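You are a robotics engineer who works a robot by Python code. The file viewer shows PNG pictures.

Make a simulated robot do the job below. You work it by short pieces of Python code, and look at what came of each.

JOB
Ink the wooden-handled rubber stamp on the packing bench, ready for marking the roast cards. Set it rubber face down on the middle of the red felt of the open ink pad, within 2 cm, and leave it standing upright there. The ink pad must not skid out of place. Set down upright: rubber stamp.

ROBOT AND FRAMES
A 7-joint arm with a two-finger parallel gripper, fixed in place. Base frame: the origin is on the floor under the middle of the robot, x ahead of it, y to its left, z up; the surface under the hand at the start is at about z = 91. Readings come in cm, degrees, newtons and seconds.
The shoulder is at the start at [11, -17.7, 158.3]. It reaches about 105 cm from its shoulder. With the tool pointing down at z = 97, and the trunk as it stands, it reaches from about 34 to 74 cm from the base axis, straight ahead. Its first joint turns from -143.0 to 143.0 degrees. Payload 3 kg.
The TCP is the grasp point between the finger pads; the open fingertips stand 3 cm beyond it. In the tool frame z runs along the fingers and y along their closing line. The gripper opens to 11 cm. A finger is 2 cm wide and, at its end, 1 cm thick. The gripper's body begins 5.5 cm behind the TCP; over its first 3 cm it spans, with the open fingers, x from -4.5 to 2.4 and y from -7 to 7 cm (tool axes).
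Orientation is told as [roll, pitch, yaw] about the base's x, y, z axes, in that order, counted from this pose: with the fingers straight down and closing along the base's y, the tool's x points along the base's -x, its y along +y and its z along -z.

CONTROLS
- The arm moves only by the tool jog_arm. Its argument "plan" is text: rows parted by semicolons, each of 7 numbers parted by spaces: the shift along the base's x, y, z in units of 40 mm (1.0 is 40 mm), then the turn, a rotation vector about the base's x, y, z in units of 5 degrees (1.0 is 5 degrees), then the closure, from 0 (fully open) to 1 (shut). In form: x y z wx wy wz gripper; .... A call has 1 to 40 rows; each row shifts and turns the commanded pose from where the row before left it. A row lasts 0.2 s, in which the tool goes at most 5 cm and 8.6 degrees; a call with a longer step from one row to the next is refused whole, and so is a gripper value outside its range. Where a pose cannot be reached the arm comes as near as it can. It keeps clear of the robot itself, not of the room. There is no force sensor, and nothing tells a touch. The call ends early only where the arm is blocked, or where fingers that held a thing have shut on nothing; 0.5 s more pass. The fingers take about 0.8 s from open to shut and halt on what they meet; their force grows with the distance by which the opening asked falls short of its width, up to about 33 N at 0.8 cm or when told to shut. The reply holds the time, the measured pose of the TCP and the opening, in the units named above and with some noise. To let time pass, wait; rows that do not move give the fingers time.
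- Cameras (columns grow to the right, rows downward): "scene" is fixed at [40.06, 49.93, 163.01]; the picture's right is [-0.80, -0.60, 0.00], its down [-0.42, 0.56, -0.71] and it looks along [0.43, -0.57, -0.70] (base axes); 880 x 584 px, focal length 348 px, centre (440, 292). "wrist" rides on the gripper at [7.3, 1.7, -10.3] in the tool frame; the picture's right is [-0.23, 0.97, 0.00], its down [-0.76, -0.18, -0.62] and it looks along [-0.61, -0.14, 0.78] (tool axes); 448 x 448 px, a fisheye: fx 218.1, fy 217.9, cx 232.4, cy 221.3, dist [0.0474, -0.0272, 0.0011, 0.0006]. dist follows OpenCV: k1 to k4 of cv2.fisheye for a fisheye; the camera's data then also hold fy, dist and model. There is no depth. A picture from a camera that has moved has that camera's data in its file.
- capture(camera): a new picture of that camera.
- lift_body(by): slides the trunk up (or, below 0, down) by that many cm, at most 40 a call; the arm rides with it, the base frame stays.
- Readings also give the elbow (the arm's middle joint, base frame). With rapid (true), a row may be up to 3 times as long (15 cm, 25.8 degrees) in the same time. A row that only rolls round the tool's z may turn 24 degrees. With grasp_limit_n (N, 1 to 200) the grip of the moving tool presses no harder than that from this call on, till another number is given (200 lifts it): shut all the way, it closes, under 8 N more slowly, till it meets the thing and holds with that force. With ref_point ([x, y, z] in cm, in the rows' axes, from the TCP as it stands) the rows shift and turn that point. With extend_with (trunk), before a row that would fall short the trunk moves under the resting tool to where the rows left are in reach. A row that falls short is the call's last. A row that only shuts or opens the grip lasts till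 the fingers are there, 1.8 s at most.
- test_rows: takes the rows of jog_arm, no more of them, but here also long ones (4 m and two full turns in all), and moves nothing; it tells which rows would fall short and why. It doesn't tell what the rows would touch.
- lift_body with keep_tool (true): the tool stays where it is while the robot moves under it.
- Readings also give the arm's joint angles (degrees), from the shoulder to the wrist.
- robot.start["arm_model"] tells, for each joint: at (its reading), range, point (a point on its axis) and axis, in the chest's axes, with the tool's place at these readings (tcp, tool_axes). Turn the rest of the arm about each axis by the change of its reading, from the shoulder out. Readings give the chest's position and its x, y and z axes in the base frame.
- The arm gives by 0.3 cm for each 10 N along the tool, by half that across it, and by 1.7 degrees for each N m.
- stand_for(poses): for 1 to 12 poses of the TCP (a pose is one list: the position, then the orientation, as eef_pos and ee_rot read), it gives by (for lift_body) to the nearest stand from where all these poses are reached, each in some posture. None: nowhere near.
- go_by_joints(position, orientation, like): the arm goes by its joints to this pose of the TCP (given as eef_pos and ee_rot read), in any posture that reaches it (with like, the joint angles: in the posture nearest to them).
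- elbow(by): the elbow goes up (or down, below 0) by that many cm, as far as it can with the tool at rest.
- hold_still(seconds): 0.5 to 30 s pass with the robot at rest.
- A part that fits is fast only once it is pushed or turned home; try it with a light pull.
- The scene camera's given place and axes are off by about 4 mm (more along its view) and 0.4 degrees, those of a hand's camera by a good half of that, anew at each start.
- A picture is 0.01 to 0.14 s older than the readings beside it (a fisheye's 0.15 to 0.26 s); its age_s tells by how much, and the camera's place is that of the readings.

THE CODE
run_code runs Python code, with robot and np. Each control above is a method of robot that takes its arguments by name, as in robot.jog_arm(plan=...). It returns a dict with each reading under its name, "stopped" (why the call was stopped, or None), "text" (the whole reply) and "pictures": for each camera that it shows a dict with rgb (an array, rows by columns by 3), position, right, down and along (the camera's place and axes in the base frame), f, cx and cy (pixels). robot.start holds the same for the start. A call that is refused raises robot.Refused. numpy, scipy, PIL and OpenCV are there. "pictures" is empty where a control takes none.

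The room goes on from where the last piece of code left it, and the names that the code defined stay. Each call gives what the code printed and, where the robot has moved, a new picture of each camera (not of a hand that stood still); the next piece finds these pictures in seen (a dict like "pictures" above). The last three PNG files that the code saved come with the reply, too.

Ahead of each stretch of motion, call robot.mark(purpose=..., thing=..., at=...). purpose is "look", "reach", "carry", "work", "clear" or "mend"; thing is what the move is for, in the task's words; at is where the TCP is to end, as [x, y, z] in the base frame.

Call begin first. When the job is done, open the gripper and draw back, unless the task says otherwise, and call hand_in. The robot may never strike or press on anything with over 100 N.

Request:
begin()

```text
The code runs in /workdir/runs/start0.
t: 0.0
eef_pos: [54.9, -52.8, 108.81]
ee_rot: [0.0, -0.1, 0.0]
finger_gap: 11.0
joint angles: [1.8, 13.2, 34.2, 16.7, 54.5, -39.4, -26.4]
elbow: [35.35, -42.82, 128.88]
trunk travel left (down, up): [-89.0, 0.0]
chest position: [0.2, -0.46, 149.81]
chest axes: [[1.0, -0.0002, -0.0015], [0.0002, 1.0, 0.0025], [0.0015, -0.0025, 1.0]]
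at 0 s; pictures: scene, wrist
```

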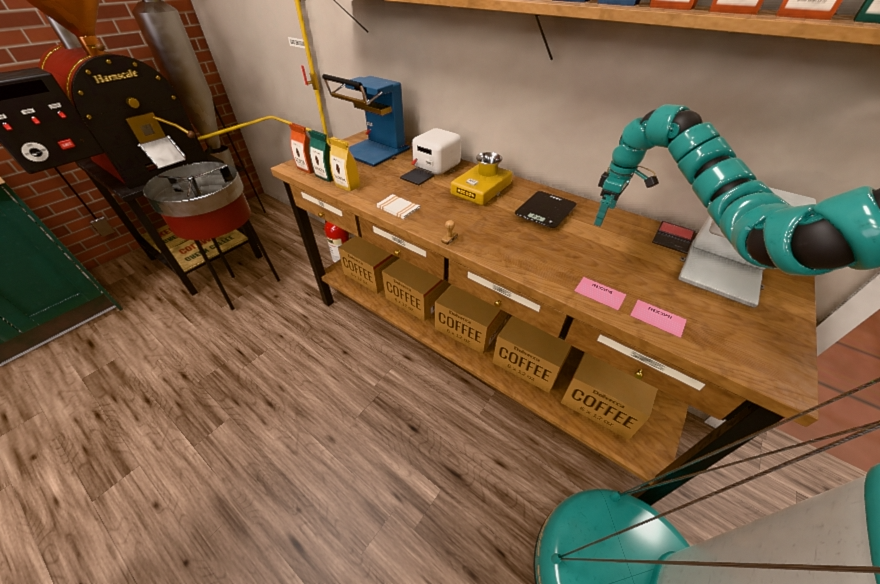

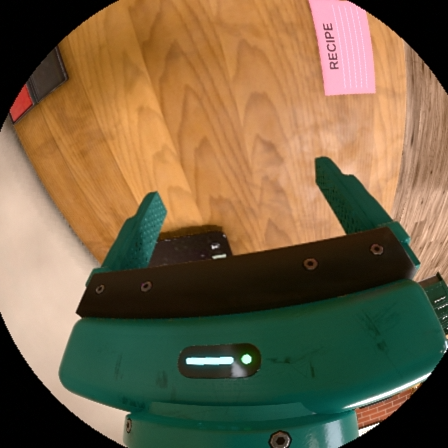

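```python
from PIL import Image
import cv2
S=robot.start
print(S.keys())
for k in S:
    if k not in('pictures','text'): print(k,S[k])
P=S['pictures']
for c in P:
    print(c,{k:v for k,v in P[c].items() if k!='rgb'})
def crop(p,x0,y0,x1,y1,s,name):
    im=Image.fromarray(p['rgb']).crop((x0,y0,x1,y1)).resize(((x1-x0)*s,(y1-y0)*s),Image.BICUBIC); im.save(name)
crop(P['scene'],420,205,480,255,16,'a.png')
crop(P['scene'],635,200,715,265,12,'b.png')
crop(P['scene'],360,110,840,360,3,'c.png')
```

```text
dict_keys(['stopped', 'text', 't', 'eef_pos', 'ee_rot', 'finger_gap', 'joint angles', 'elbow', 'trunk travel left (down, up)', 'chest position', 'chest axes', 'pictures', 'arm_model'])
stopped None
t 0.0
eef_pos [54.9, -52.8, 108.81]
ee_rot [0.0, -0.1, 0.0]
finger_gap 11.0
joint angles [1.8, 13.2, 34.2, 16.7, 54.5, -39.4, -26.4]
elbow [35.35, -42.82, 128.88]
trunk travel left (down, up) [-89.0, 0.0]
chest position [0.2, -0.46, 149.81]
chest axes [[1.0, -0.0002, -0.0015], [0.0002, 1.0, 0.0025], [0.0015, -0.0025, 1.0]]
arm_model {'at': [1.83, 13.19, 34.22, 16.73, 54.51, -39.4, -26.36], 'range': [[-141.0, 141.0], [-24.0, 37.0], [-36.0, 36.0], [-17.0, 37.0], [-164.0, 164.0], [-39.0, 39.0], [-172.0, 172.0]], 'point': [[10.76, -17.33, 8.57], [15.17, -17.52, -12.1], [22.65, -21.44, -21.25], [35.28, -42.66, -20.84], [40.42, -45.19, -17.73], [54.53, -52.19, -21.16], [54.56, -52.21, -27.16]], 'axis': [[0.0015, -0.0025, -1.0], [-0.0958, -2.9985, 0.0073], [-1.5387, 0.0461, -1.2768], [-2.4205, -1.386, 2.8671], [0.788, -0.389, 0.4772], [-1.331, -2.6886, 0.0064], [0.004, -0.0044, -1.0]], 'slides': [False, False, False, False, False, False, False], 'tcp': [54.61, -52.27, -40.66], 'tool_axes': [[-1.0, -0.0005, -0.004], [-0.0005, 1.0, -0.0044], [0.004, -0.0044, -1.0]]}
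scene {'position': array([ 40.06,  49.93, 163.01]), 'right': array([-0.7997, -0.6004,  0.    ]), 'down': array([-0.4217,  0.5616, -0.7119]), 'along': array([ 0.4274, -0.5693, -0.7023]), 'f': 347.9, 'cx': 440.0, 'cy': 292.0, 'age_s': 0.024}
wrist {'position': array([ 47.41, -51.16, 119.07]), 'right': array([0.2274, 0.9738, 0.0015]), 'down': array([ 0.7607, -0.1787,  0.624 ]), 'along': array([ 0.6079, -0.1408, -0.7814]), 'f': 218.1, 'cx': 232.4, 'cy': 221.3, 'fy': 217.9, 'dist': array([ 0.0474, -0.0272,  0.0011,  0.0006]), 'model': 'fisheye', 'age_s': 0.172}
at 0 s; pictures: a.png, b.png, c.png
```

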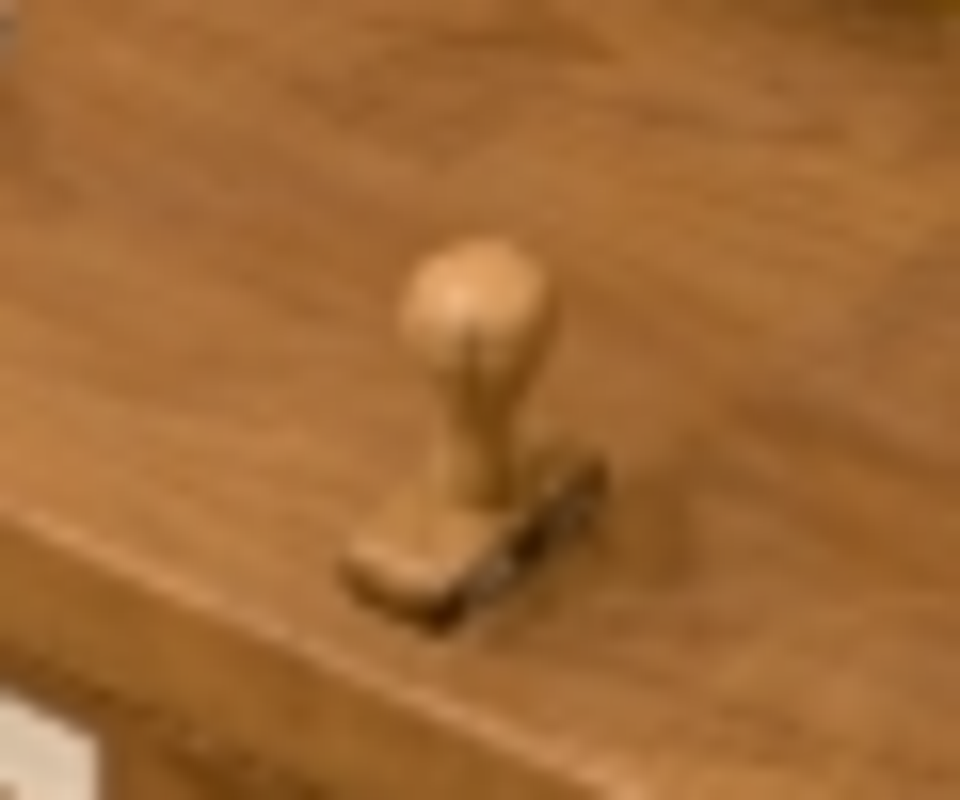

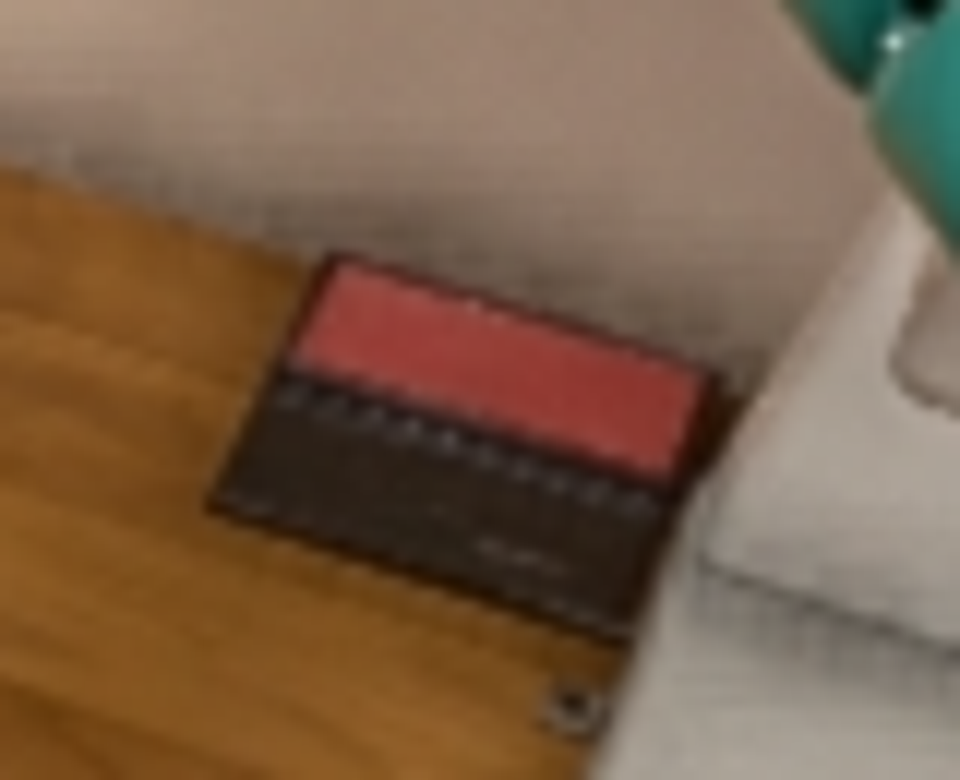

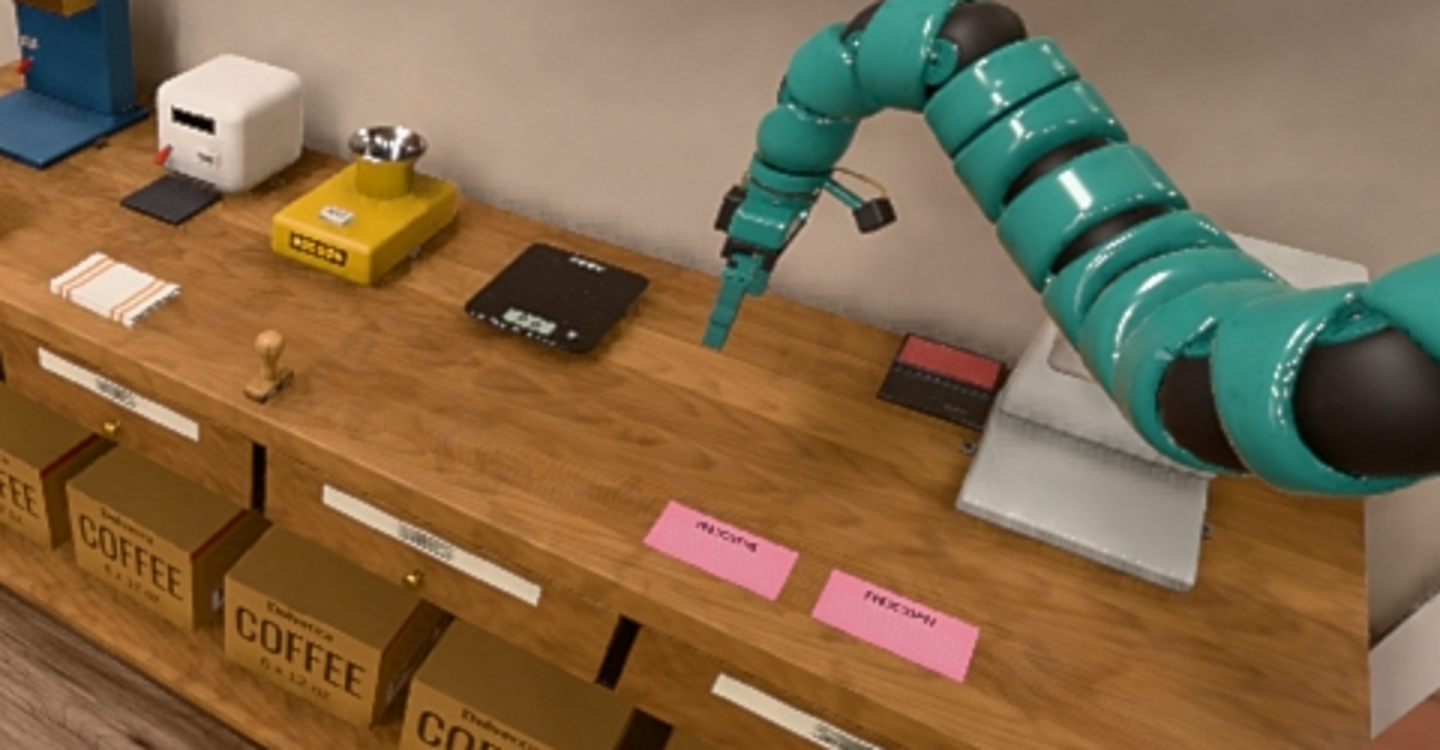

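```python
def ray(p,u,v):
    if p.get('model')=='fisheye':
        K=np.array([[p['f'],0,p['cx']],[0,p['fy'],p['cy']],[0,0,1.]])
        xd=(u-p['cx'])/p['f']; yd=(v-p['cy'])/p['fy']; td=np.hypot(xd,yd); k=p['dist']; t=td
        for i in range(30):
            t=td/(1+k[0]*t**2+k[1]*t**4+k[2]*t**6+k[3]*t**8)
        d=np.array([np.sin(t)*xd/td,np.sin(t)*yd/td,np.cos(t)])
    else:
        d=np.array([(u-p['cx'])/p['f'],(v-p['cy'])/p['f'],1.])
    w=d[0]*np.array(p['right'])+d[1]*np.array(p['down'])+d[2]*np.array(p['along'])
    return np.array(p['position']),w/np.linalg.norm(w)
def onz(p,u,v,z):
    o,d=ray(p,u,v); return o+d*(z-o[2])/d[2]
def proj(p,X):
    r=np.array(X,float)-np.array(p['position']); c=np.array([r@p['right'],r@p['down'],r@p['along']])
    if p.get('model')=='fisheye':
        rr=np.hypot(c[0],c[1]); t=np.arctan2(rr,c[2]);k=p['dist']
        td=t*(1+k[0]*t**2+k[1]*t**4+k[2]*t**6+k[3]*t**8)
        return np.array([p['cx']+p['f']*td*c[0]/rr,p['cy']+p['fy']*td*c[1]/rr])
    return np.array([p['cx']+p['f']*c[0]/c[2],p['cy']+p['f']*c[1]/c[2]])
def tri(rs):
    A=np.zeros((3,3));b=np.zeros(3)
    for o,d in rs:
        M=np.eye(3)-np.outer(d,d);A+=M;b+=M@o
    X=np.linalg.solve(A,b)
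    return X,[np.linalg.norm(np.cross(X-o,d)) for o,d in rs]
np.set_printoptions(precision=2,suppress=True)
sc=P['scene'];w0=P['wrist']
A=lambda x,y:(420+x/16-.5,205+y/16-.5)
B=lambda x,y:(635+x/12-.5,200+y/12-.5)
C=lambda x,y:(360+x/3-.5,110+y/3-.5)
print('stamp base')
for q in [(345,590),(440,632),(605,500)]: print(onz(sc,*A(*q),91))
for z in (96,97,98,99):print('knob',onz(sc,*A(478,305),z))
print('pad')
for q in [(340,262),(703,380),(668,478),(292,357),(207,510),(630,645)]: print(onz(sc,*B(*q),92))
print('cards')
for q in [(672,500),(797,553),(775,600),(644,542)]: print(onz(sc,*C(*q),91))
for q in [(325,95),(375,93)]: print(onz(w0,*q,91))
print('pad w')
for q in [(68,78),(58,45),(35,103),(12,123),(27,85)]: print(onz(w0,*q,92))
print('edge')
for q in [(0,295),(600,600),(480,205),(880,335)]: print(onz(sc,*C(*q),91))
print('machine')
for q in [(957,508),(1193,590)]: print(onz(sc,*C(*q),91))
crop(w0,0,20,110,150,8,'a.png')
crop(sc,660,160,880,330,5,'b.png')
crop(sc,380,0,880,260,2,'c.png')
```

```text
stamp base
[ 98.55 -28.59  91.  ]
[ 96.03 -28.61  91.  ]
[ 95.95 -34.68  91.  ]
knob [ 98.32 -33.01  96.  ]
knob [ 97.45 -31.78  97.  ]
knob [ 96.58 -30.54  98.  ]
knob [ 95.71 -29.3   99.  ]
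pad
[ 40.17 -86.05  92.  ]
[ 30.15 -85.78  92.  ]
[ 30.05 -79.79  92.  ]
[ 40.11 -79.77  92.  ]
[ 40.21 -70.25  92.  ]
[ 29.41 -70.67  92.  ]
cards
[ 52.61 -40.63  91.  ]
[ 40.01 -40.42  91.  ]
[ 39.81 -32.8   91.  ]
[ 52.56 -32.93  91.  ]
[ 52.02 -40.18  91.  ]
[ 52.09 -32.5   91.  ]
pad w
[ 39.82 -71.71  92.  ]
[ 34.25 -71.64  92.  ]
[ 39.73 -79.56  92.  ]
[ 39.49 -87.18  92.  ]
[ 36.13 -79.92  92.  ]
edge
[137.12 -26.99  91.  ]
[ 52.89 -22.97  91.  ]
[ 98.91 -86.93  91.  ]
[ 43.16 -85.85  91.  ]
machine
[ 28.88 -56.92  91.  ]
[  8.67 -57.78  91.  ]
at 0 s; pictures: a.png, b.png, c.png
```

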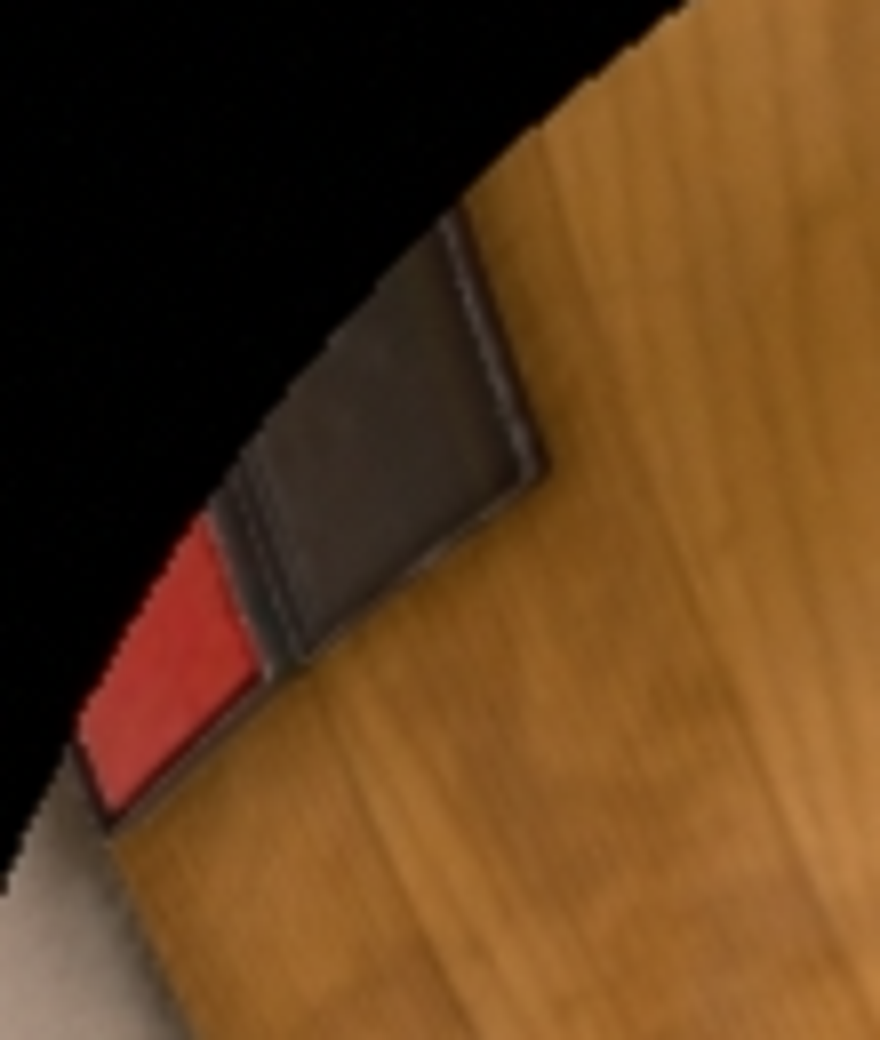

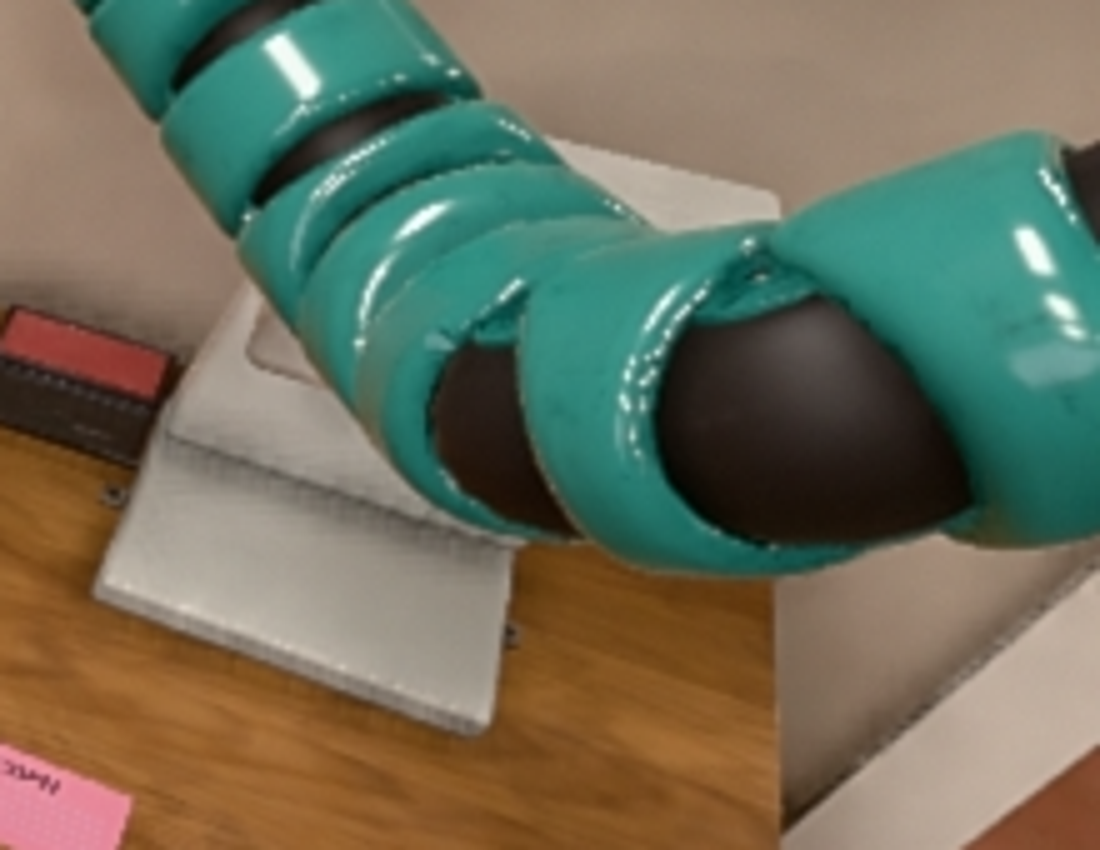

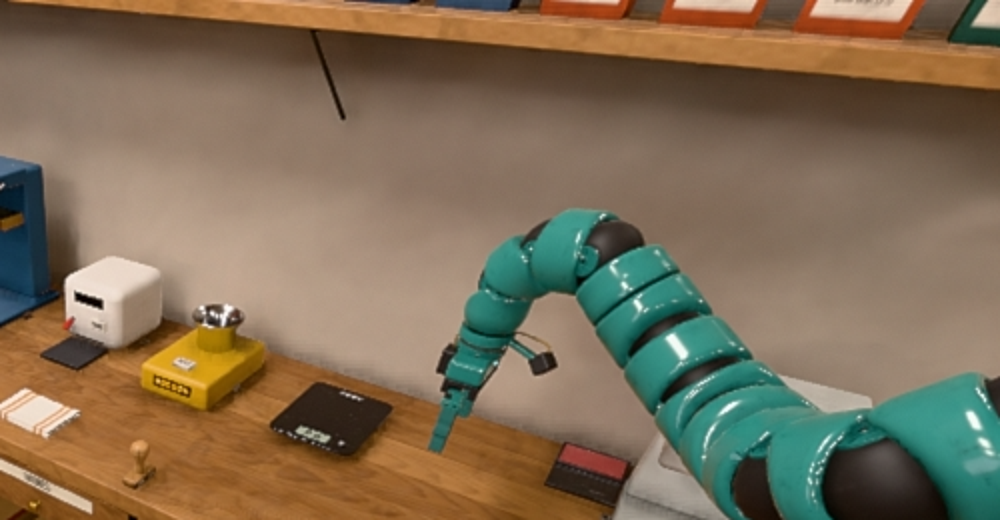

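```python
from scipy.spatial.transform import Rotation as Rot
R0=np.diag([-1.,1,-1])
def Rtool(rpy): return Rot.from_euler('xyz',rpy,degrees=True).as_matrix()@R0
def rpy_of(R): return Rot.from_matrix(R@R0.T).as_euler('xyz',degrees=True)
print(Rtool([0,-45,0]))
for pit in (-30,-45,-60,-75):
    for yaw in (-20,0):
        r=robot.stand_for(poses=[[97.3,-31.6,97,0,pit,yaw]]); print('grasp',pit,yaw,r['text'])
for pit in (-30,-45,-60,-75):
    for yaw in (-80,-95,-110,-125):
        r=robot.stand_for(poses=[[35,-83,98.5,0,pit,yaw]]); print('place',pit,yaw,r['text'])
```

```text
[[-0.71  0.    0.71]
 [ 0.    1.    0.  ]
 [-0.71  0.   -0.71]]
grasp -30 -20 by: None
grasp -30 0 by: None
grasp -45 -20 by: None
grasp -45 0 by: None
grasp -60 -20 by: -50.0
grasp -60 0 by: -50.0
grasp -75 -20 by: -50.0
grasp -75 0 by: -50.0
place -30 -80 by: -10.0
place -30 -95 by: -10.0
place -30 -110 by: -20.0
place -30 -125 by: -20.0
place -45 -80 by: -10.0
place -45 -95 by: -10.0
place -45 -110 by: -20.0
place -45 -125 by: -20.0
place -60 -80 by: -10.0
place -60 -95 by: -10.0
place -60 -110 by: -20.0
place -60 -125 by: -20.0
place -75 -80 by: -10.0
place -75 -95 by: -20.0
place -75 -110 by: -20.0
place -75 -125 by: -30.0
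at 0 s; pictures: scene, wrist
```

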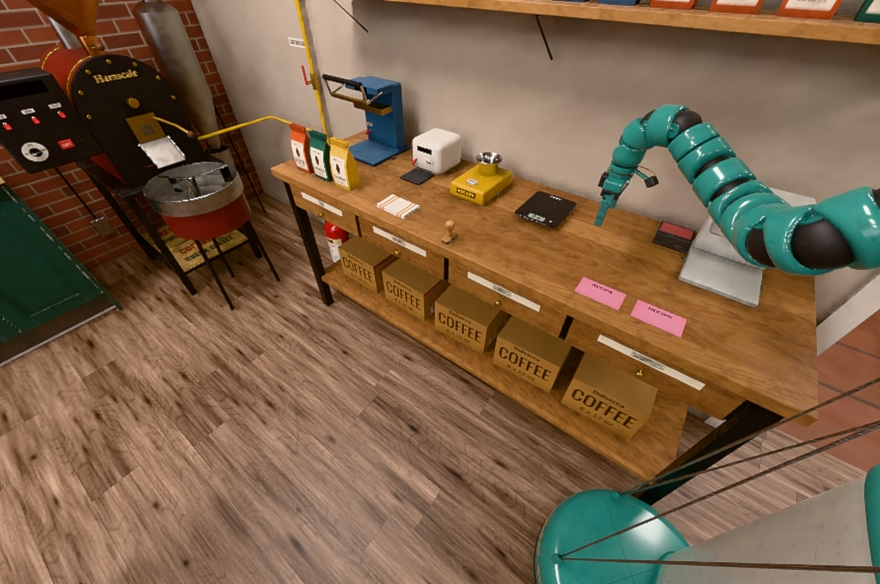

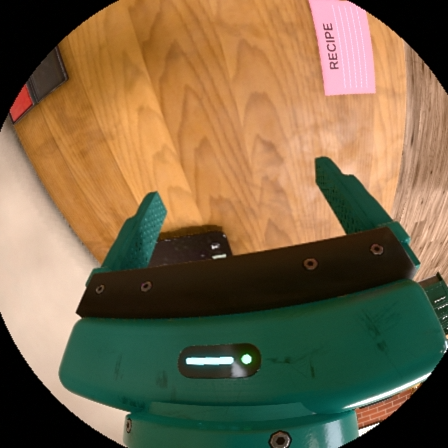

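```python
am=S['arm_model']; ch=np.array(S['chest position']); CA=np.array(S['chest axes']).T
pts=[ch+CA@np.array(p) for p in am['point']]+[ch+CA@np.array(am['tcp'])]
im=cv2.resize(sc['rgb'],None,fx=2,fy=2,interpolation=cv2.INTER_CUBIC).copy()
for i,p in enumerate(pts):
    q=proj(sc,p); print(i+1,p,q); cv2.circle(im,tuple((q*2).astype(int)),5,(255,255,0),-1)
Image.fromarray(im[100:,900:]).save('a.png')
p0=np.array(S['eef_pos']);Rs=Rtool(S['ee_rot'])
def row(pa,Ra,pb,Rb,g=0):
    d=(np.array(pb)-pa)/4; w=Rot.from_matrix(Rb@Ra.T).as_rotvec(degrees=True)/5
    return ' '.join('%.4f'%x for x in list(d)+list(w)+[g])
for dz in (20,30,35,40,45,50):
    r=robot.test_rows(plan=row(p0,Rs,[97.3,-31.6,97+dz],Rtool([0,-65,-10])))
    print(dz,r['text'])
print(r.keys())
```

```text
1 [ 10.97 -17.81 158.32] [1195.91   26.71]
2 [ 15.35 -17.95 137.64] [898.71 218.9 ]
3 [ 22.81 -21.85 128.47] [782.72 241.08]
4 [ 35.44 -43.07 128.81] [716.19 171.67]
5 [ 40.58 -45.61 131.91] [699.1 147.6]
6 [ 54.69 -52.61 128.44] [635.13 138.83]
7 [ 54.71 -52.61 122.44] [626.22 161.7 ]
8 [ 54.74 -52.64 108.94] [608.95 206.25]
20 every row is in reach
30 every row is in reach
35 every row is in reach
40 every row is in reach
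45 every row is in reach
50 every row is in reach
dict_keys(['stopped', 'text', 'every row is in reach', 'pictures'])
at 0 s; pictures: scene, wrist, a.png
```

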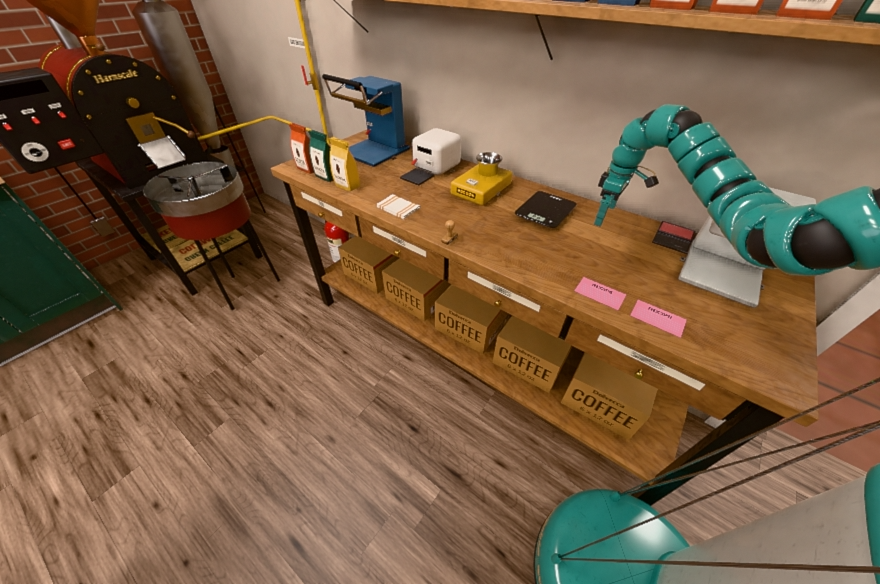

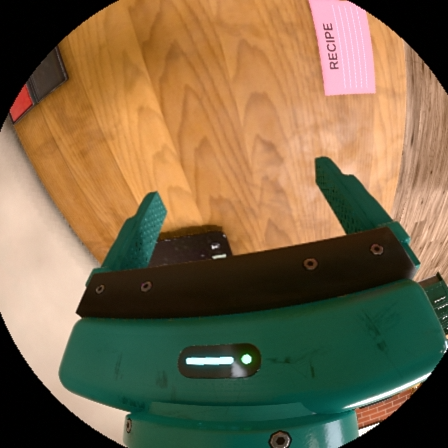

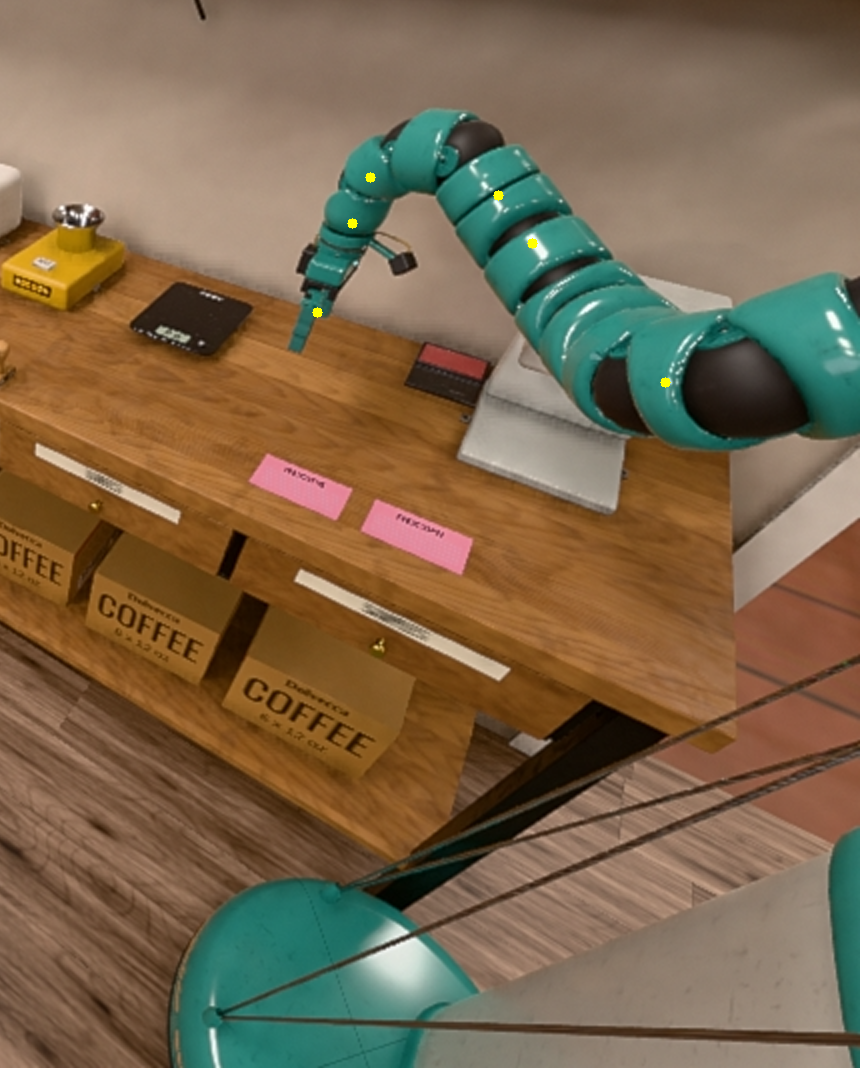

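```python
for pit in (-45,-50,-55,-60,-65,-70):
    out=[]
    for dz in (0,5,10,15,20,25,30):
        r=robot.test_rows(plan=row(p0,Rs,[97.3,-31.6,97+dz],Rtool([0,pit,-10])))
        out.append((dz,'ok' if 'every row is in' in r['text'] else '-'))
        if pit==-60 and dz in(0,10): print(r['text'])
    print(pit,out)
for pit in (-55,-65):
  for yaw in (-90,-105,-120,-135):
    out=[]
    for dz in (0,5,10,15,20,25,30):
        r=robot.test_rows(plan=row(p0,Rs,[35,-83,98.5+dz],Rtool([0,pit,yaw])))
        out.append((dz,'ok' if 'every row is in' in r['text'] else '-'))
    print(pit,yaw,out)
```

```text
-45 [(0, '-'), (5, '-'), (10, '-'), (15, '-'), (20, '-'), (25, '-'), (30, '-')]
-50 [(0, '-'), (5, '-'), (10, '-'), (15, '-'), (20, '-'), (25, 'ok'), (30, 'ok')]
-55 [(0, '-'), (5, '-'), (10, '-'), (15, '-'), (20, 'ok'), (25, 'ok'), (30, 'ok')]
would fall short: row 1 (row 1: the arm can't take that pose from this posture; short by 9.3 cm and 11.0 degrees; the last pose is in reach with the trunk moved by -20.0 cm; with extend_with the robot looks for a place from which the rows are in reach)
would fall short: row 1 (row 1: the arm can't take that pose from this posture; short by 3.6 cm and 5.0 degrees; the last pose is in reach with the trunk moved by -10.0 cm; with extend_with the robot looks for a place from which the rows are in reach)
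-60 [(0, '-'), (5, '-'), (10, '-'), (15, '-'), (20, 'ok'), (25, 'ok'), (30, 'ok')]
-65 [(0, '-'), (5, '-'), (10, '-'), (15, '-'), (20, 'ok'), (25, 'ok'), (30, 'ok')]
-70 [(0, '-'), (5, '-'), (10, '-'), (15, '-'), (20, 'ok'), (25, 'ok'), (30, 'ok')]
-55 -90 [(0, 'ok'), (5, 'ok'), (10, 'ok'), (15, 'ok'), (20, 'ok'), (25, 'ok'), (30, 'ok')]
-55 -105 [(0, 'ok'), (5, 'ok'), (10, 'ok'), (15, 'ok'), (20, 'ok'), (25, 'ok'), (30, 'ok')]
-55 -120 [(0, 'ok'), (5, 'ok'), (10, 'ok'), (15, 'ok'), (20, 'ok'), (25, 'ok'), (30, 'ok')]
-55 -135 [(0, '-'), (5, 'ok'), (10, 'ok'), (15, 'ok'), (20, 'ok'), (25, 'ok'), (30, 'ok')]
-65 -90 [(0, 'ok'), (5, 'ok'), (10, 'ok'), (15, 'ok'), (20, 'ok'), (25, 'ok'), (30, 'ok')]
-65 -105 [(0, 'ok'), (5, 'ok'), (10, 'ok'), (15, 'ok'), (20, 'ok'), (25, 'ok'), (30, 'ok')]
-65 -120 [(0, 'ok'), (5, 'ok'), (10, 'ok'), (15, 'ok'), (20, 'ok'), (25, 'ok'), (30, 'ok')]
-65 -135 [(0, '-'), (5, '-'), (10, 'ok'), (15, 'ok'), (20, 'ok'), (25, 'ok'), (30, 'ok')]
at 0 s; pictures: scene, wrist
```

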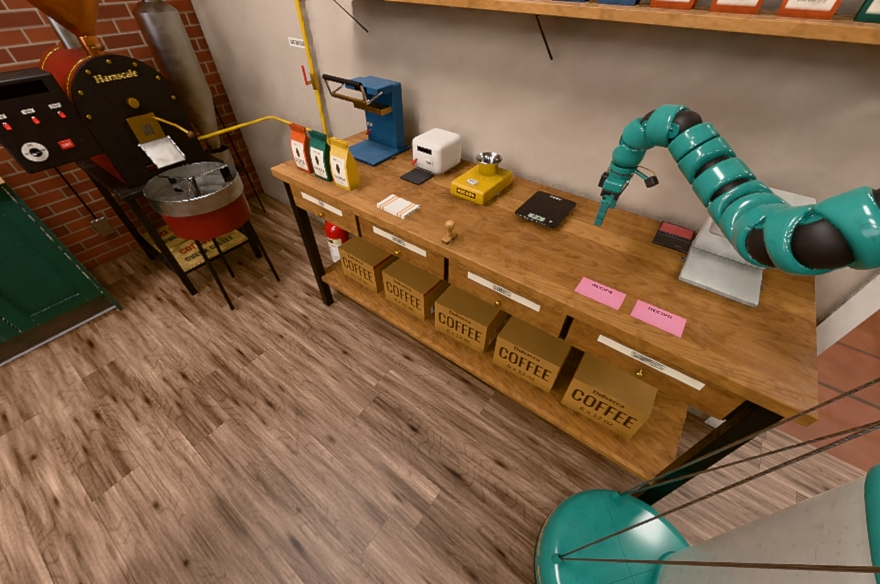

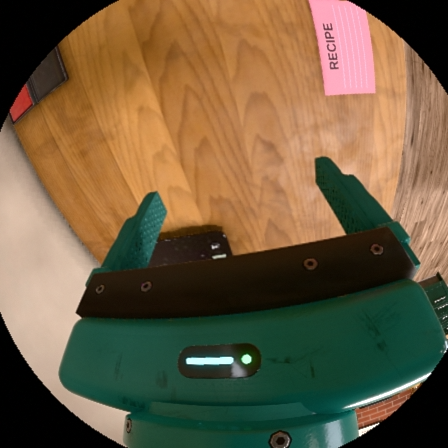

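```python
def rz(a,ax): return Rot.from_rotvec(np.radians(a)*np.array(ax,float)).as_matrix()
def chain(q,chest,CA=np.eye(3)):
    p=np.array([10.76,-17.33,8.57]);R=rz(q[0],[0,0,-1]);L=[p.copy()]
    def adv(s):
        nonlocal p
        p=p+R@np.array([0,0,-s]);L.append(p.copy())
    adv(8.45)
    for i in range(3): R=R@rz(q[1],[0,-1,0]);adv(6.52)
    for i in range(2): R=R@rz(q[2],[-1,0,0]);adv(6.52)
    for i in range(4): R=R@rz(q[3],[0,-1,0]);adv(6.52)
    R=R@rz(q[4],[0,0,-1]);adv(5.9)
    for i in range(3): R=R@rz(q[5],[0,-1,0]);adv(6.52 if i<2 else 6.0)
    R=R@rz(q[6],[0,0,-1]);adv(13.5)
    return np.array(chest)+np.array(L)@CA.T,CA@R@R0
L,Rr=chain(am['at'],ch,CA);print(L,Rr)
knob=np.array([97.3,-31.6,97.])
for pit in (-55,-58,-62):
  for yaw in (-15,-22,-30):
    Rg=Rtool([0,pit,yaw]);g=knob-1.2*Rg[:,2]
    out=[dz for dz in (14,16,18,20,22,24) if 'every row is in' in robot.test_rows(plan=row(p0,Rs,g+[0,0,dz],Rg))['text']]
    out2=[b for b in (10,12,14,16,18) if 'every row is in' in robot.test_rows(plan=row(p0,Rs,g-b*Rg[:,2],Rg))['text']]
    print(pit,yaw,out,out2)
```

```text
[[ 10.97 -17.81 158.32]
 [ 10.96 -17.79 149.87]
 [ 12.43 -17.82 143.52]
 [ 15.32 -17.9  137.67]
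 [ 19.46 -18.02 132.64]
 [ 22.77 -21.79 128.47]
 [ 24.1  -27.89 126.61]
 [ 26.82 -33.79 126.02]
 [ 30.7  -38.98 126.75]
 [ 35.41 -43.02 128.74]
 [ 40.56 -45.57 131.82]
 [ 45.22 -47.88 134.61]
 [ 50.95 -50.72 133.35]
 [ 54.67 -52.55 128.31]
 [ 54.67 -52.54 122.31]
 [ 54.68 -52.54 108.81]] [[-1. -0.  0.]
 [-0.  1.  0.]
 [-0.  0. -1.]]
-55 -15 [16, 18, 20, 22, 24] [10, 12, 14, 16, 18]
-55 -22 [18, 20, 22, 24] [10, 12, 14, 16, 18]
-55 -30 [22, 24] [10, 12, 14, 16, 18]
-58 -15 [14, 16, 18, 20, 22, 24] [10, 12, 14, 16, 18]
-58 -22 [16, 18, 20, 22, 24] [10, 12, 14, 16, 18]
-58 -30 [20, 22, 24] [10, 12, 14, 16, 18]
-62 -15 [14, 16, 18, 20, 22, 24] [10, 12, 14, 16, 18]
-62 -22 [16, 18, 20, 22, 24] [10, 12, 14, 16, 18]
-62 -30 [18, 20, 22, 24] [10, 12, 14, 16, 18]
at 0 s; pictures: scene, wrist
```

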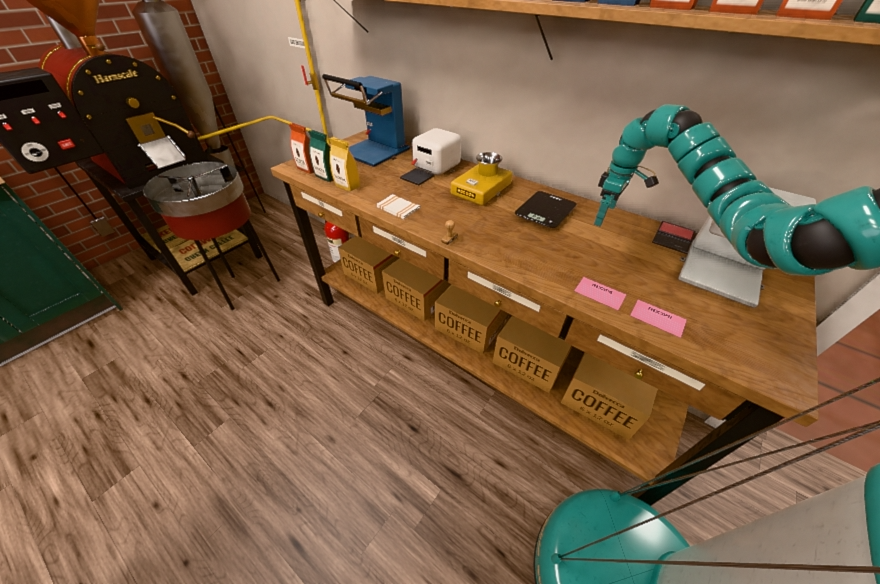

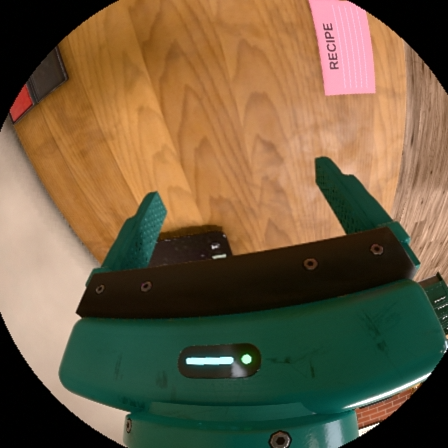

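```python
from scipy.spatial.transform import Slerp
from scipy.interpolate import CubicSpline
cur=[p0.copy(),Rs.copy()]
def ease(n):
    t=np.arange(1,n+1)/n; return (1-np.cos(np.pi*t))/2
def line(pb,Rb,n,start=None):
    pa,Ra=start or cur
    sl=Slerp([0,1],Rot.from_matrix([Ra,Rb]))
    return [(pa+(np.array(pb)-pa)*s,sl(min(s,1)).as_matrix()) for s in ease(n)]
def plan_of(poses,g,start=None):
    pa,Ra=start or cur; rows=[]
    gs=g if hasattr(g,'__len__') else [g]*len(poses)
    for (p,R),gg in zip(poses,gs):
        rows.append(row(pa,Ra,p,R,gg));pa,Ra=np.array(p),R
    return '; '.join(rows)
def go(poses,g,**kw):
    global cur,last
    last=robot.jog_arm(plan=plan_of(poses,g),**kw)
    cur=[np.array(poses[-1][0]),poses[-1][1]]
    print(last['text']);print('cmd',cur[0],rpy_of(cur[1]));return last
Rg=Rtool([0,-58,-20]);g=knob-1.2*Rg[:,2];pre=g-12*Rg[:,2]
ps=line(pre,Rg,15)
t=robot.test_rows(plan=plan_of(ps,0))['text'];print(t)
if 'every row is in' in t:
    robot.mark(purpose='reach',thing='rubber stamp',at=[float(x) for x in g])
    r=go(ps,0)
    print(chain(r['joint angles'],r['chest position'],np.array(r['chest axes']).T)[0])
```

```text
every row is in reach
t: 4.2
eef_pos: [86.6, -27.82, 103.89]
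ee_rot: [-0.1, -58.0, -19.8]
finger_gap: 11.0
joint angles: [-36.1, 14.1, 24.2, 7.6, 7.0, -10.3, 31.7]
elbow: [46.64, -18.42, 119.67]
joints allow a turn about the tool's z of: [320.0, -200.0]
trunk travel left (down, up): [-89.0, 0.0]
chest position: [0.31, -0.26, 149.8]
chest axes: [[1.0, 0.0, -0.002], [0.0, 1.0, 0.0014], [0.002, -0.0014, 1.0]]
cmd [ 86.78 -27.77 103.99] [  0. -58. -20.]
[[ 11.09 -17.6  158.32]
 [ 11.07 -17.59 149.87]
 [ 12.34 -16.65 143.55]
 [ 14.82 -14.82 137.8 ]
 [ 18.35 -12.23 132.97]
 [ 23.15 -12.03 128.57]
 [ 28.37 -14.24 125.35]
 [ 34.07 -16.07 122.74]
 [ 40.13 -17.47 120.79]
 [ 46.45 -18.41 119.53]
 [ 52.93 -18.89 118.97]
 [ 58.79 -19.32 118.47]
 [ 65.04 -20.31 116.89]
 [ 70.86 -21.77 114.32]
 [ 75.64 -23.51 111.14]
 [ 86.39 -27.42 103.98]]
at 4 s; pictures: scene, wrist
```

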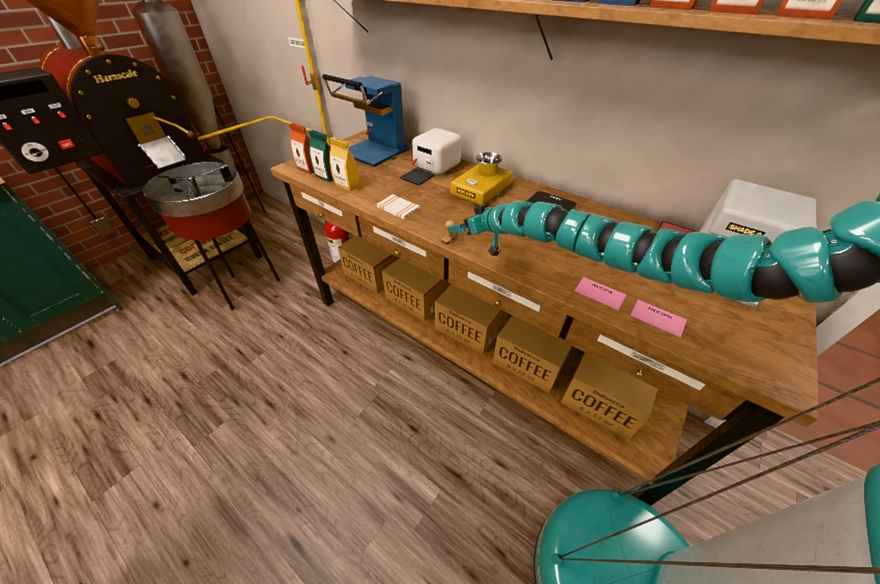

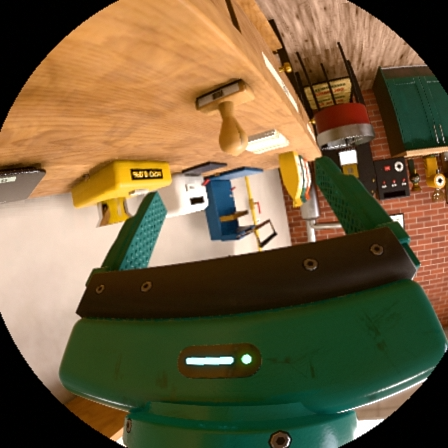

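```python
w1=seen['wrist'];s1=seen['scene']
crop(w1,180,65,280,165,9,'a.png')
crop(s1,640,160,840,310,5,'b.png')
print({k:v for k,v in w1.items() if k!='rgb'})
```

```text
{'position': array([ 75.3 , -22.04, 103.28]), 'right': array([0.45, 0.87, 0.19]), 'down': array([-0.18, -0.12,  0.98]), 'along': array([ 0.88, -0.47,  0.1 ]), 'f': 218.1, 'cx': 232.4, 'cy': 221.3, 'fy': 217.9, 'dist': array([ 0.05, -0.03,  0.  ,  0.  ]), 'model': 'fisheye', 'age_s': 0.19}
at 4 s; pictures: a.png, b.png
```

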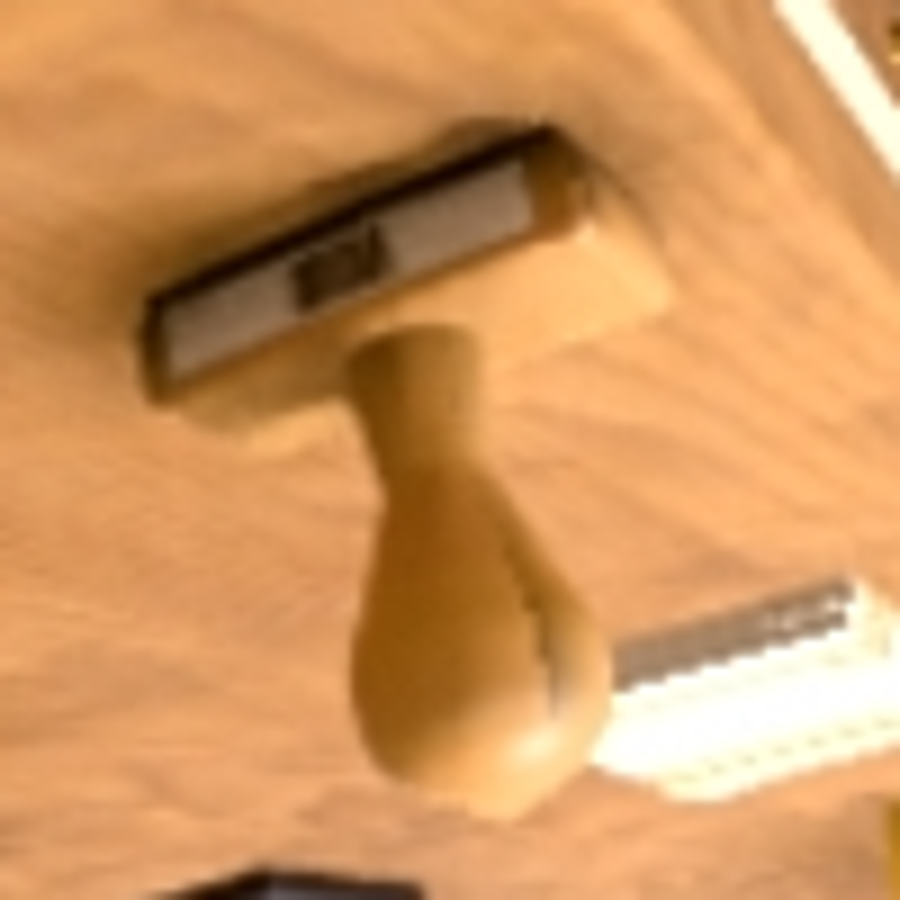

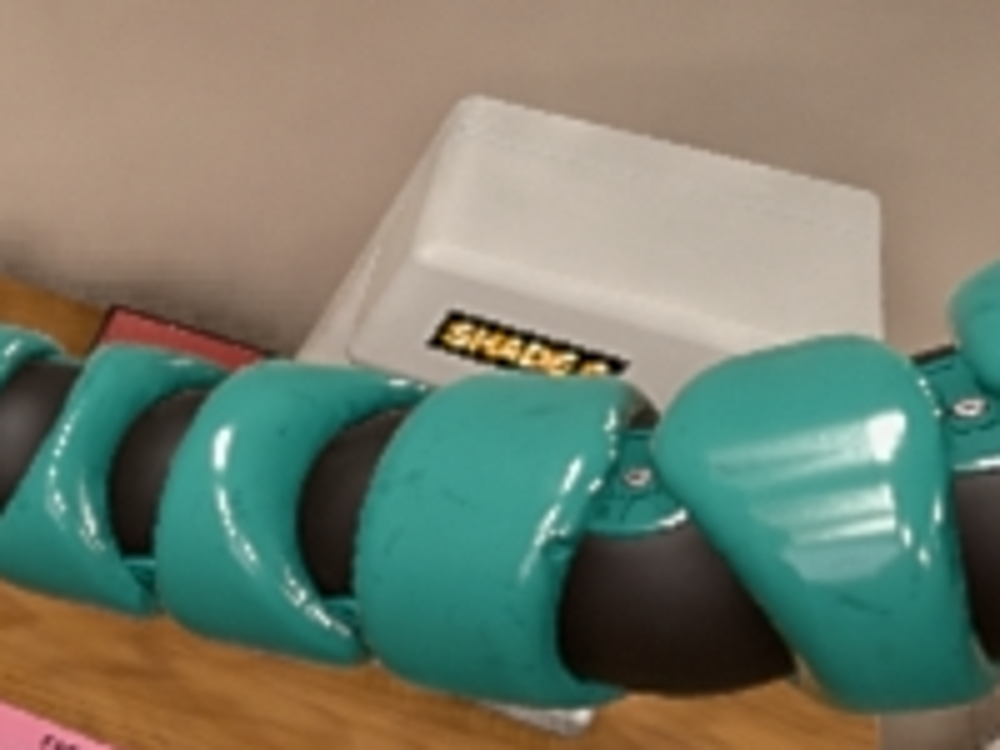

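```python
W=lambda x,y:(180+x/9-.5,65+y/9-.5)
M=lambda x,y:(640+x/5-.5,160+y/5-.5)
print('knob',tri([ray(sc,*A(478,310)),ray(w1,*W(482,680))]))
print('corner',tri([ray(sc,*A(440,632)),ray(w1,*W(550,125))]))
print('corner',tri([ray(sc,*A(603,505)),ray(w1,*W(147,298))]))
for q in [(550,125),(147,298)]:print(onz(w1,*W(*q),91))
for q in [(583,228),(160,403),(672,300),(255,452),(415,365)]:print(onz(w1,*W(*q),92.6))
def onx(p,u,v,x):
    o,d=ray(p,u,v); return o+d*(x-o[0])/d[0]
def ony(p,u,v,y):
    o,d=ray(p,u,v); return o+d*(y-o[1])/d[1]
for x in(96.8,97.3,97.8):print(onx(w1,*W(482,680),x),onx(w1,*W(510,818),x),onx(w1,*W(432,470),x))
a=np.arccos(ray(w1,*W(352,690))[1]@ray(w1,*W(612,670))[1]);print('dia',a*24.8)
print('machine')
for x in (28,28.9):
  for q in [(470,95),(415,252),(350,355),(300,355)]:print(x,onx(s1,*M(*q),x))
for x in (8.7,9.5):print(onx(s1,*M(878,195),x))
M0=lambda x,y:(660+x/5-.5,160+y/5-.5)
for q in [(168,432),(95,590),(512,548),(490,725)]:print(onz(sc,*M0(*q),93))
for q in [(112,494),(512,635)]:print(onz(sc,*M0(*q),91.2))
```

```text
knob (array([ 97.49, -31.83,  96.82]), [np.float64(0.008591895589001183), np.float64(0.008591895589029288)])
corner (array([ 96.26, -28.94,  90.63]), [np.float64(0.05824250297219723), np.float64(0.05824250297223005)])
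corner (array([ 96.08, -34.77,  90.69]), [np.float64(0.06392769856726056), np.float64(0.06392769856726942)])
[ 95.55 -28.68  91.  ]
[ 95.47 -34.37  91.  ]
[ 95.31 -28.51  92.6 ]
[ 95.3  -34.35  92.6 ]
[ 97.95 -28.46  92.6 ]
[ 97.74 -34.52  92.6 ]
[ 97.12 -31.68  92.6 ]
[ 96.8  -31.52  97.01] [ 96.8  -31.52  98.77] [ 96.8  -31.61  94.2 ]
[ 97.3  -31.74  96.87] [ 97.3  -31.74  98.66] [ 97.3  -31.83  93.99]
[ 97.8  -31.96  96.72] [ 97.8  -31.97  98.56] [ 97.8  -32.05  93.78]
dia 3.2000759279201874
machine
28 [ 28.   -88.51 111.32]
28 [ 28.   -67.21 110.39]
28 [ 28.   -66.39 103.86]
28 [ 28.   -92.47  89.49]
28.9 [ 28.9  -78.18 115.18]
28.9 [ 28.9  -58.47 114.32]
28.9 [ 28.9  -57.71 108.28]
28.9 [ 28.9  -81.84  94.97]
[  8.7  -83.47 113.17]
[  9.5  -80.07 114.44]
[ 28.72 -74.5   93.  ]
[ 29.31 -54.6   93.  ]
[  9.64 -74.17  93.  ]
[  9.51 -55.59  93.  ]
[ 30.11 -68.12  91.2 ]
[  8.28 -67.88  91.2 ]
at 4 s; pictures: none, as the robot has not moved
```

```python
knob=np.array([97.45,-31.8,96.8]);g=knob-1.0*Rg[:,2]
robot.mark(purpose='reach',thing='rubber stamp',at=[float(x) for x in g])
r=robot.lift_body(by=-19,keep_tool=True);print(r['text'])
def CH(r): return chain(r['joint angles'],r['chest position'],np.array(r['chest axes']).T)[0]
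print(CH(r))
print(robot.test_rows(plan=plan_of(line(g,Rg,9),0))['text'])
```

```text
t: 7.7
eef_pos: [86.6, -27.78, 103.92]
ee_rot: [0.0, -58.0, -19.9]
finger_gap: 11.0
joint angles: [-30.8, 14.8, 29.2, 16.5, 19.0, -22.1, 26.0]
elbow: [47.32, -21.69, 108.97]
trunk travel left (down, up): [-70.0, 19.0]
chest position: [0.17, -0.16, 130.52]
chest axes: [[1.0, 0.0, -0.0021], [0.0, 1.0, 0.0015], [0.0021, -0.0015, 1.0]]
[[ 10.95 -17.5  139.04]
 [ 10.93 -17.49 130.59]
 [ 12.35 -16.63 124.29]
 [ 15.1  -14.97 118.61]
 [ 19.01 -12.63 113.95]
 [ 24.05 -13.31 109.87]
 [ 28.94 -16.86 107.42]
 [ 34.77 -19.58 106.35]
 [ 41.06 -21.25 106.78]
 [ 47.29 -21.75 108.65]
 [ 52.94 -21.01 111.81]
 [ 58.06 -20.35 114.67]
 [ 64.5  -20.56 115.66]
 [ 70.78 -21.69 114.33]
 [ 75.56 -23.42 111.15]
 [ 86.33 -27.3  103.99]]
every row is in reach
at 8 s; pictures: scene, wrist
```

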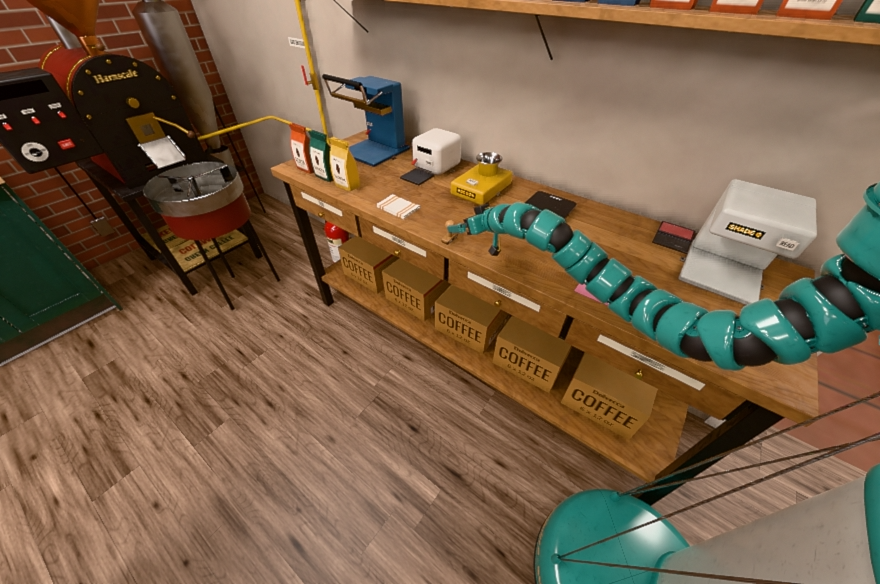

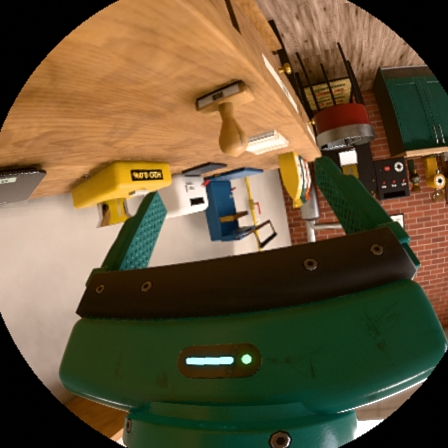

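```python
s2=seen['scene'];w2=seen['wrist']
r=go(line(g,Rg,9),list(np.linspace(0.04,0.36,9)))
w3=robot.capture(camera='wrist')['pictures']['wrist']
print(proj(w3,knob))
crop(w3,150,90,330,270,5,'a.png')
crop(s2,640,160,840,310,5,'b.png')
```

```text
t: 10.4
eef_pos: [96.49, -31.46, 97.29]
ee_rot: [0.0, -58.2, -20.3]
finger_gap: 6.99
joint angles: [-10.8, 26.3, 10.8, 0.6, -14.2, -8.4, 21.5]
elbow: [56.82, -20.15, 113.93]
joints allow a turn about the tool's z of: [150.0, -240.0]
trunk travel left (down, up): [-70.0, 19.0]
chest position: [0.33, -0.26, 130.51]
chest axes: [[1.0, -0.0002, -0.0025], [0.0002, 1.0, 0.0015], [0.0025, -0.0015, 1.0]]
cmd [ 96.65 -31.51  97.33] [  0. -58. -20.]
[235.38 200.97]
at 10 s; pictures: scene, wrist, a.png, b.png
```

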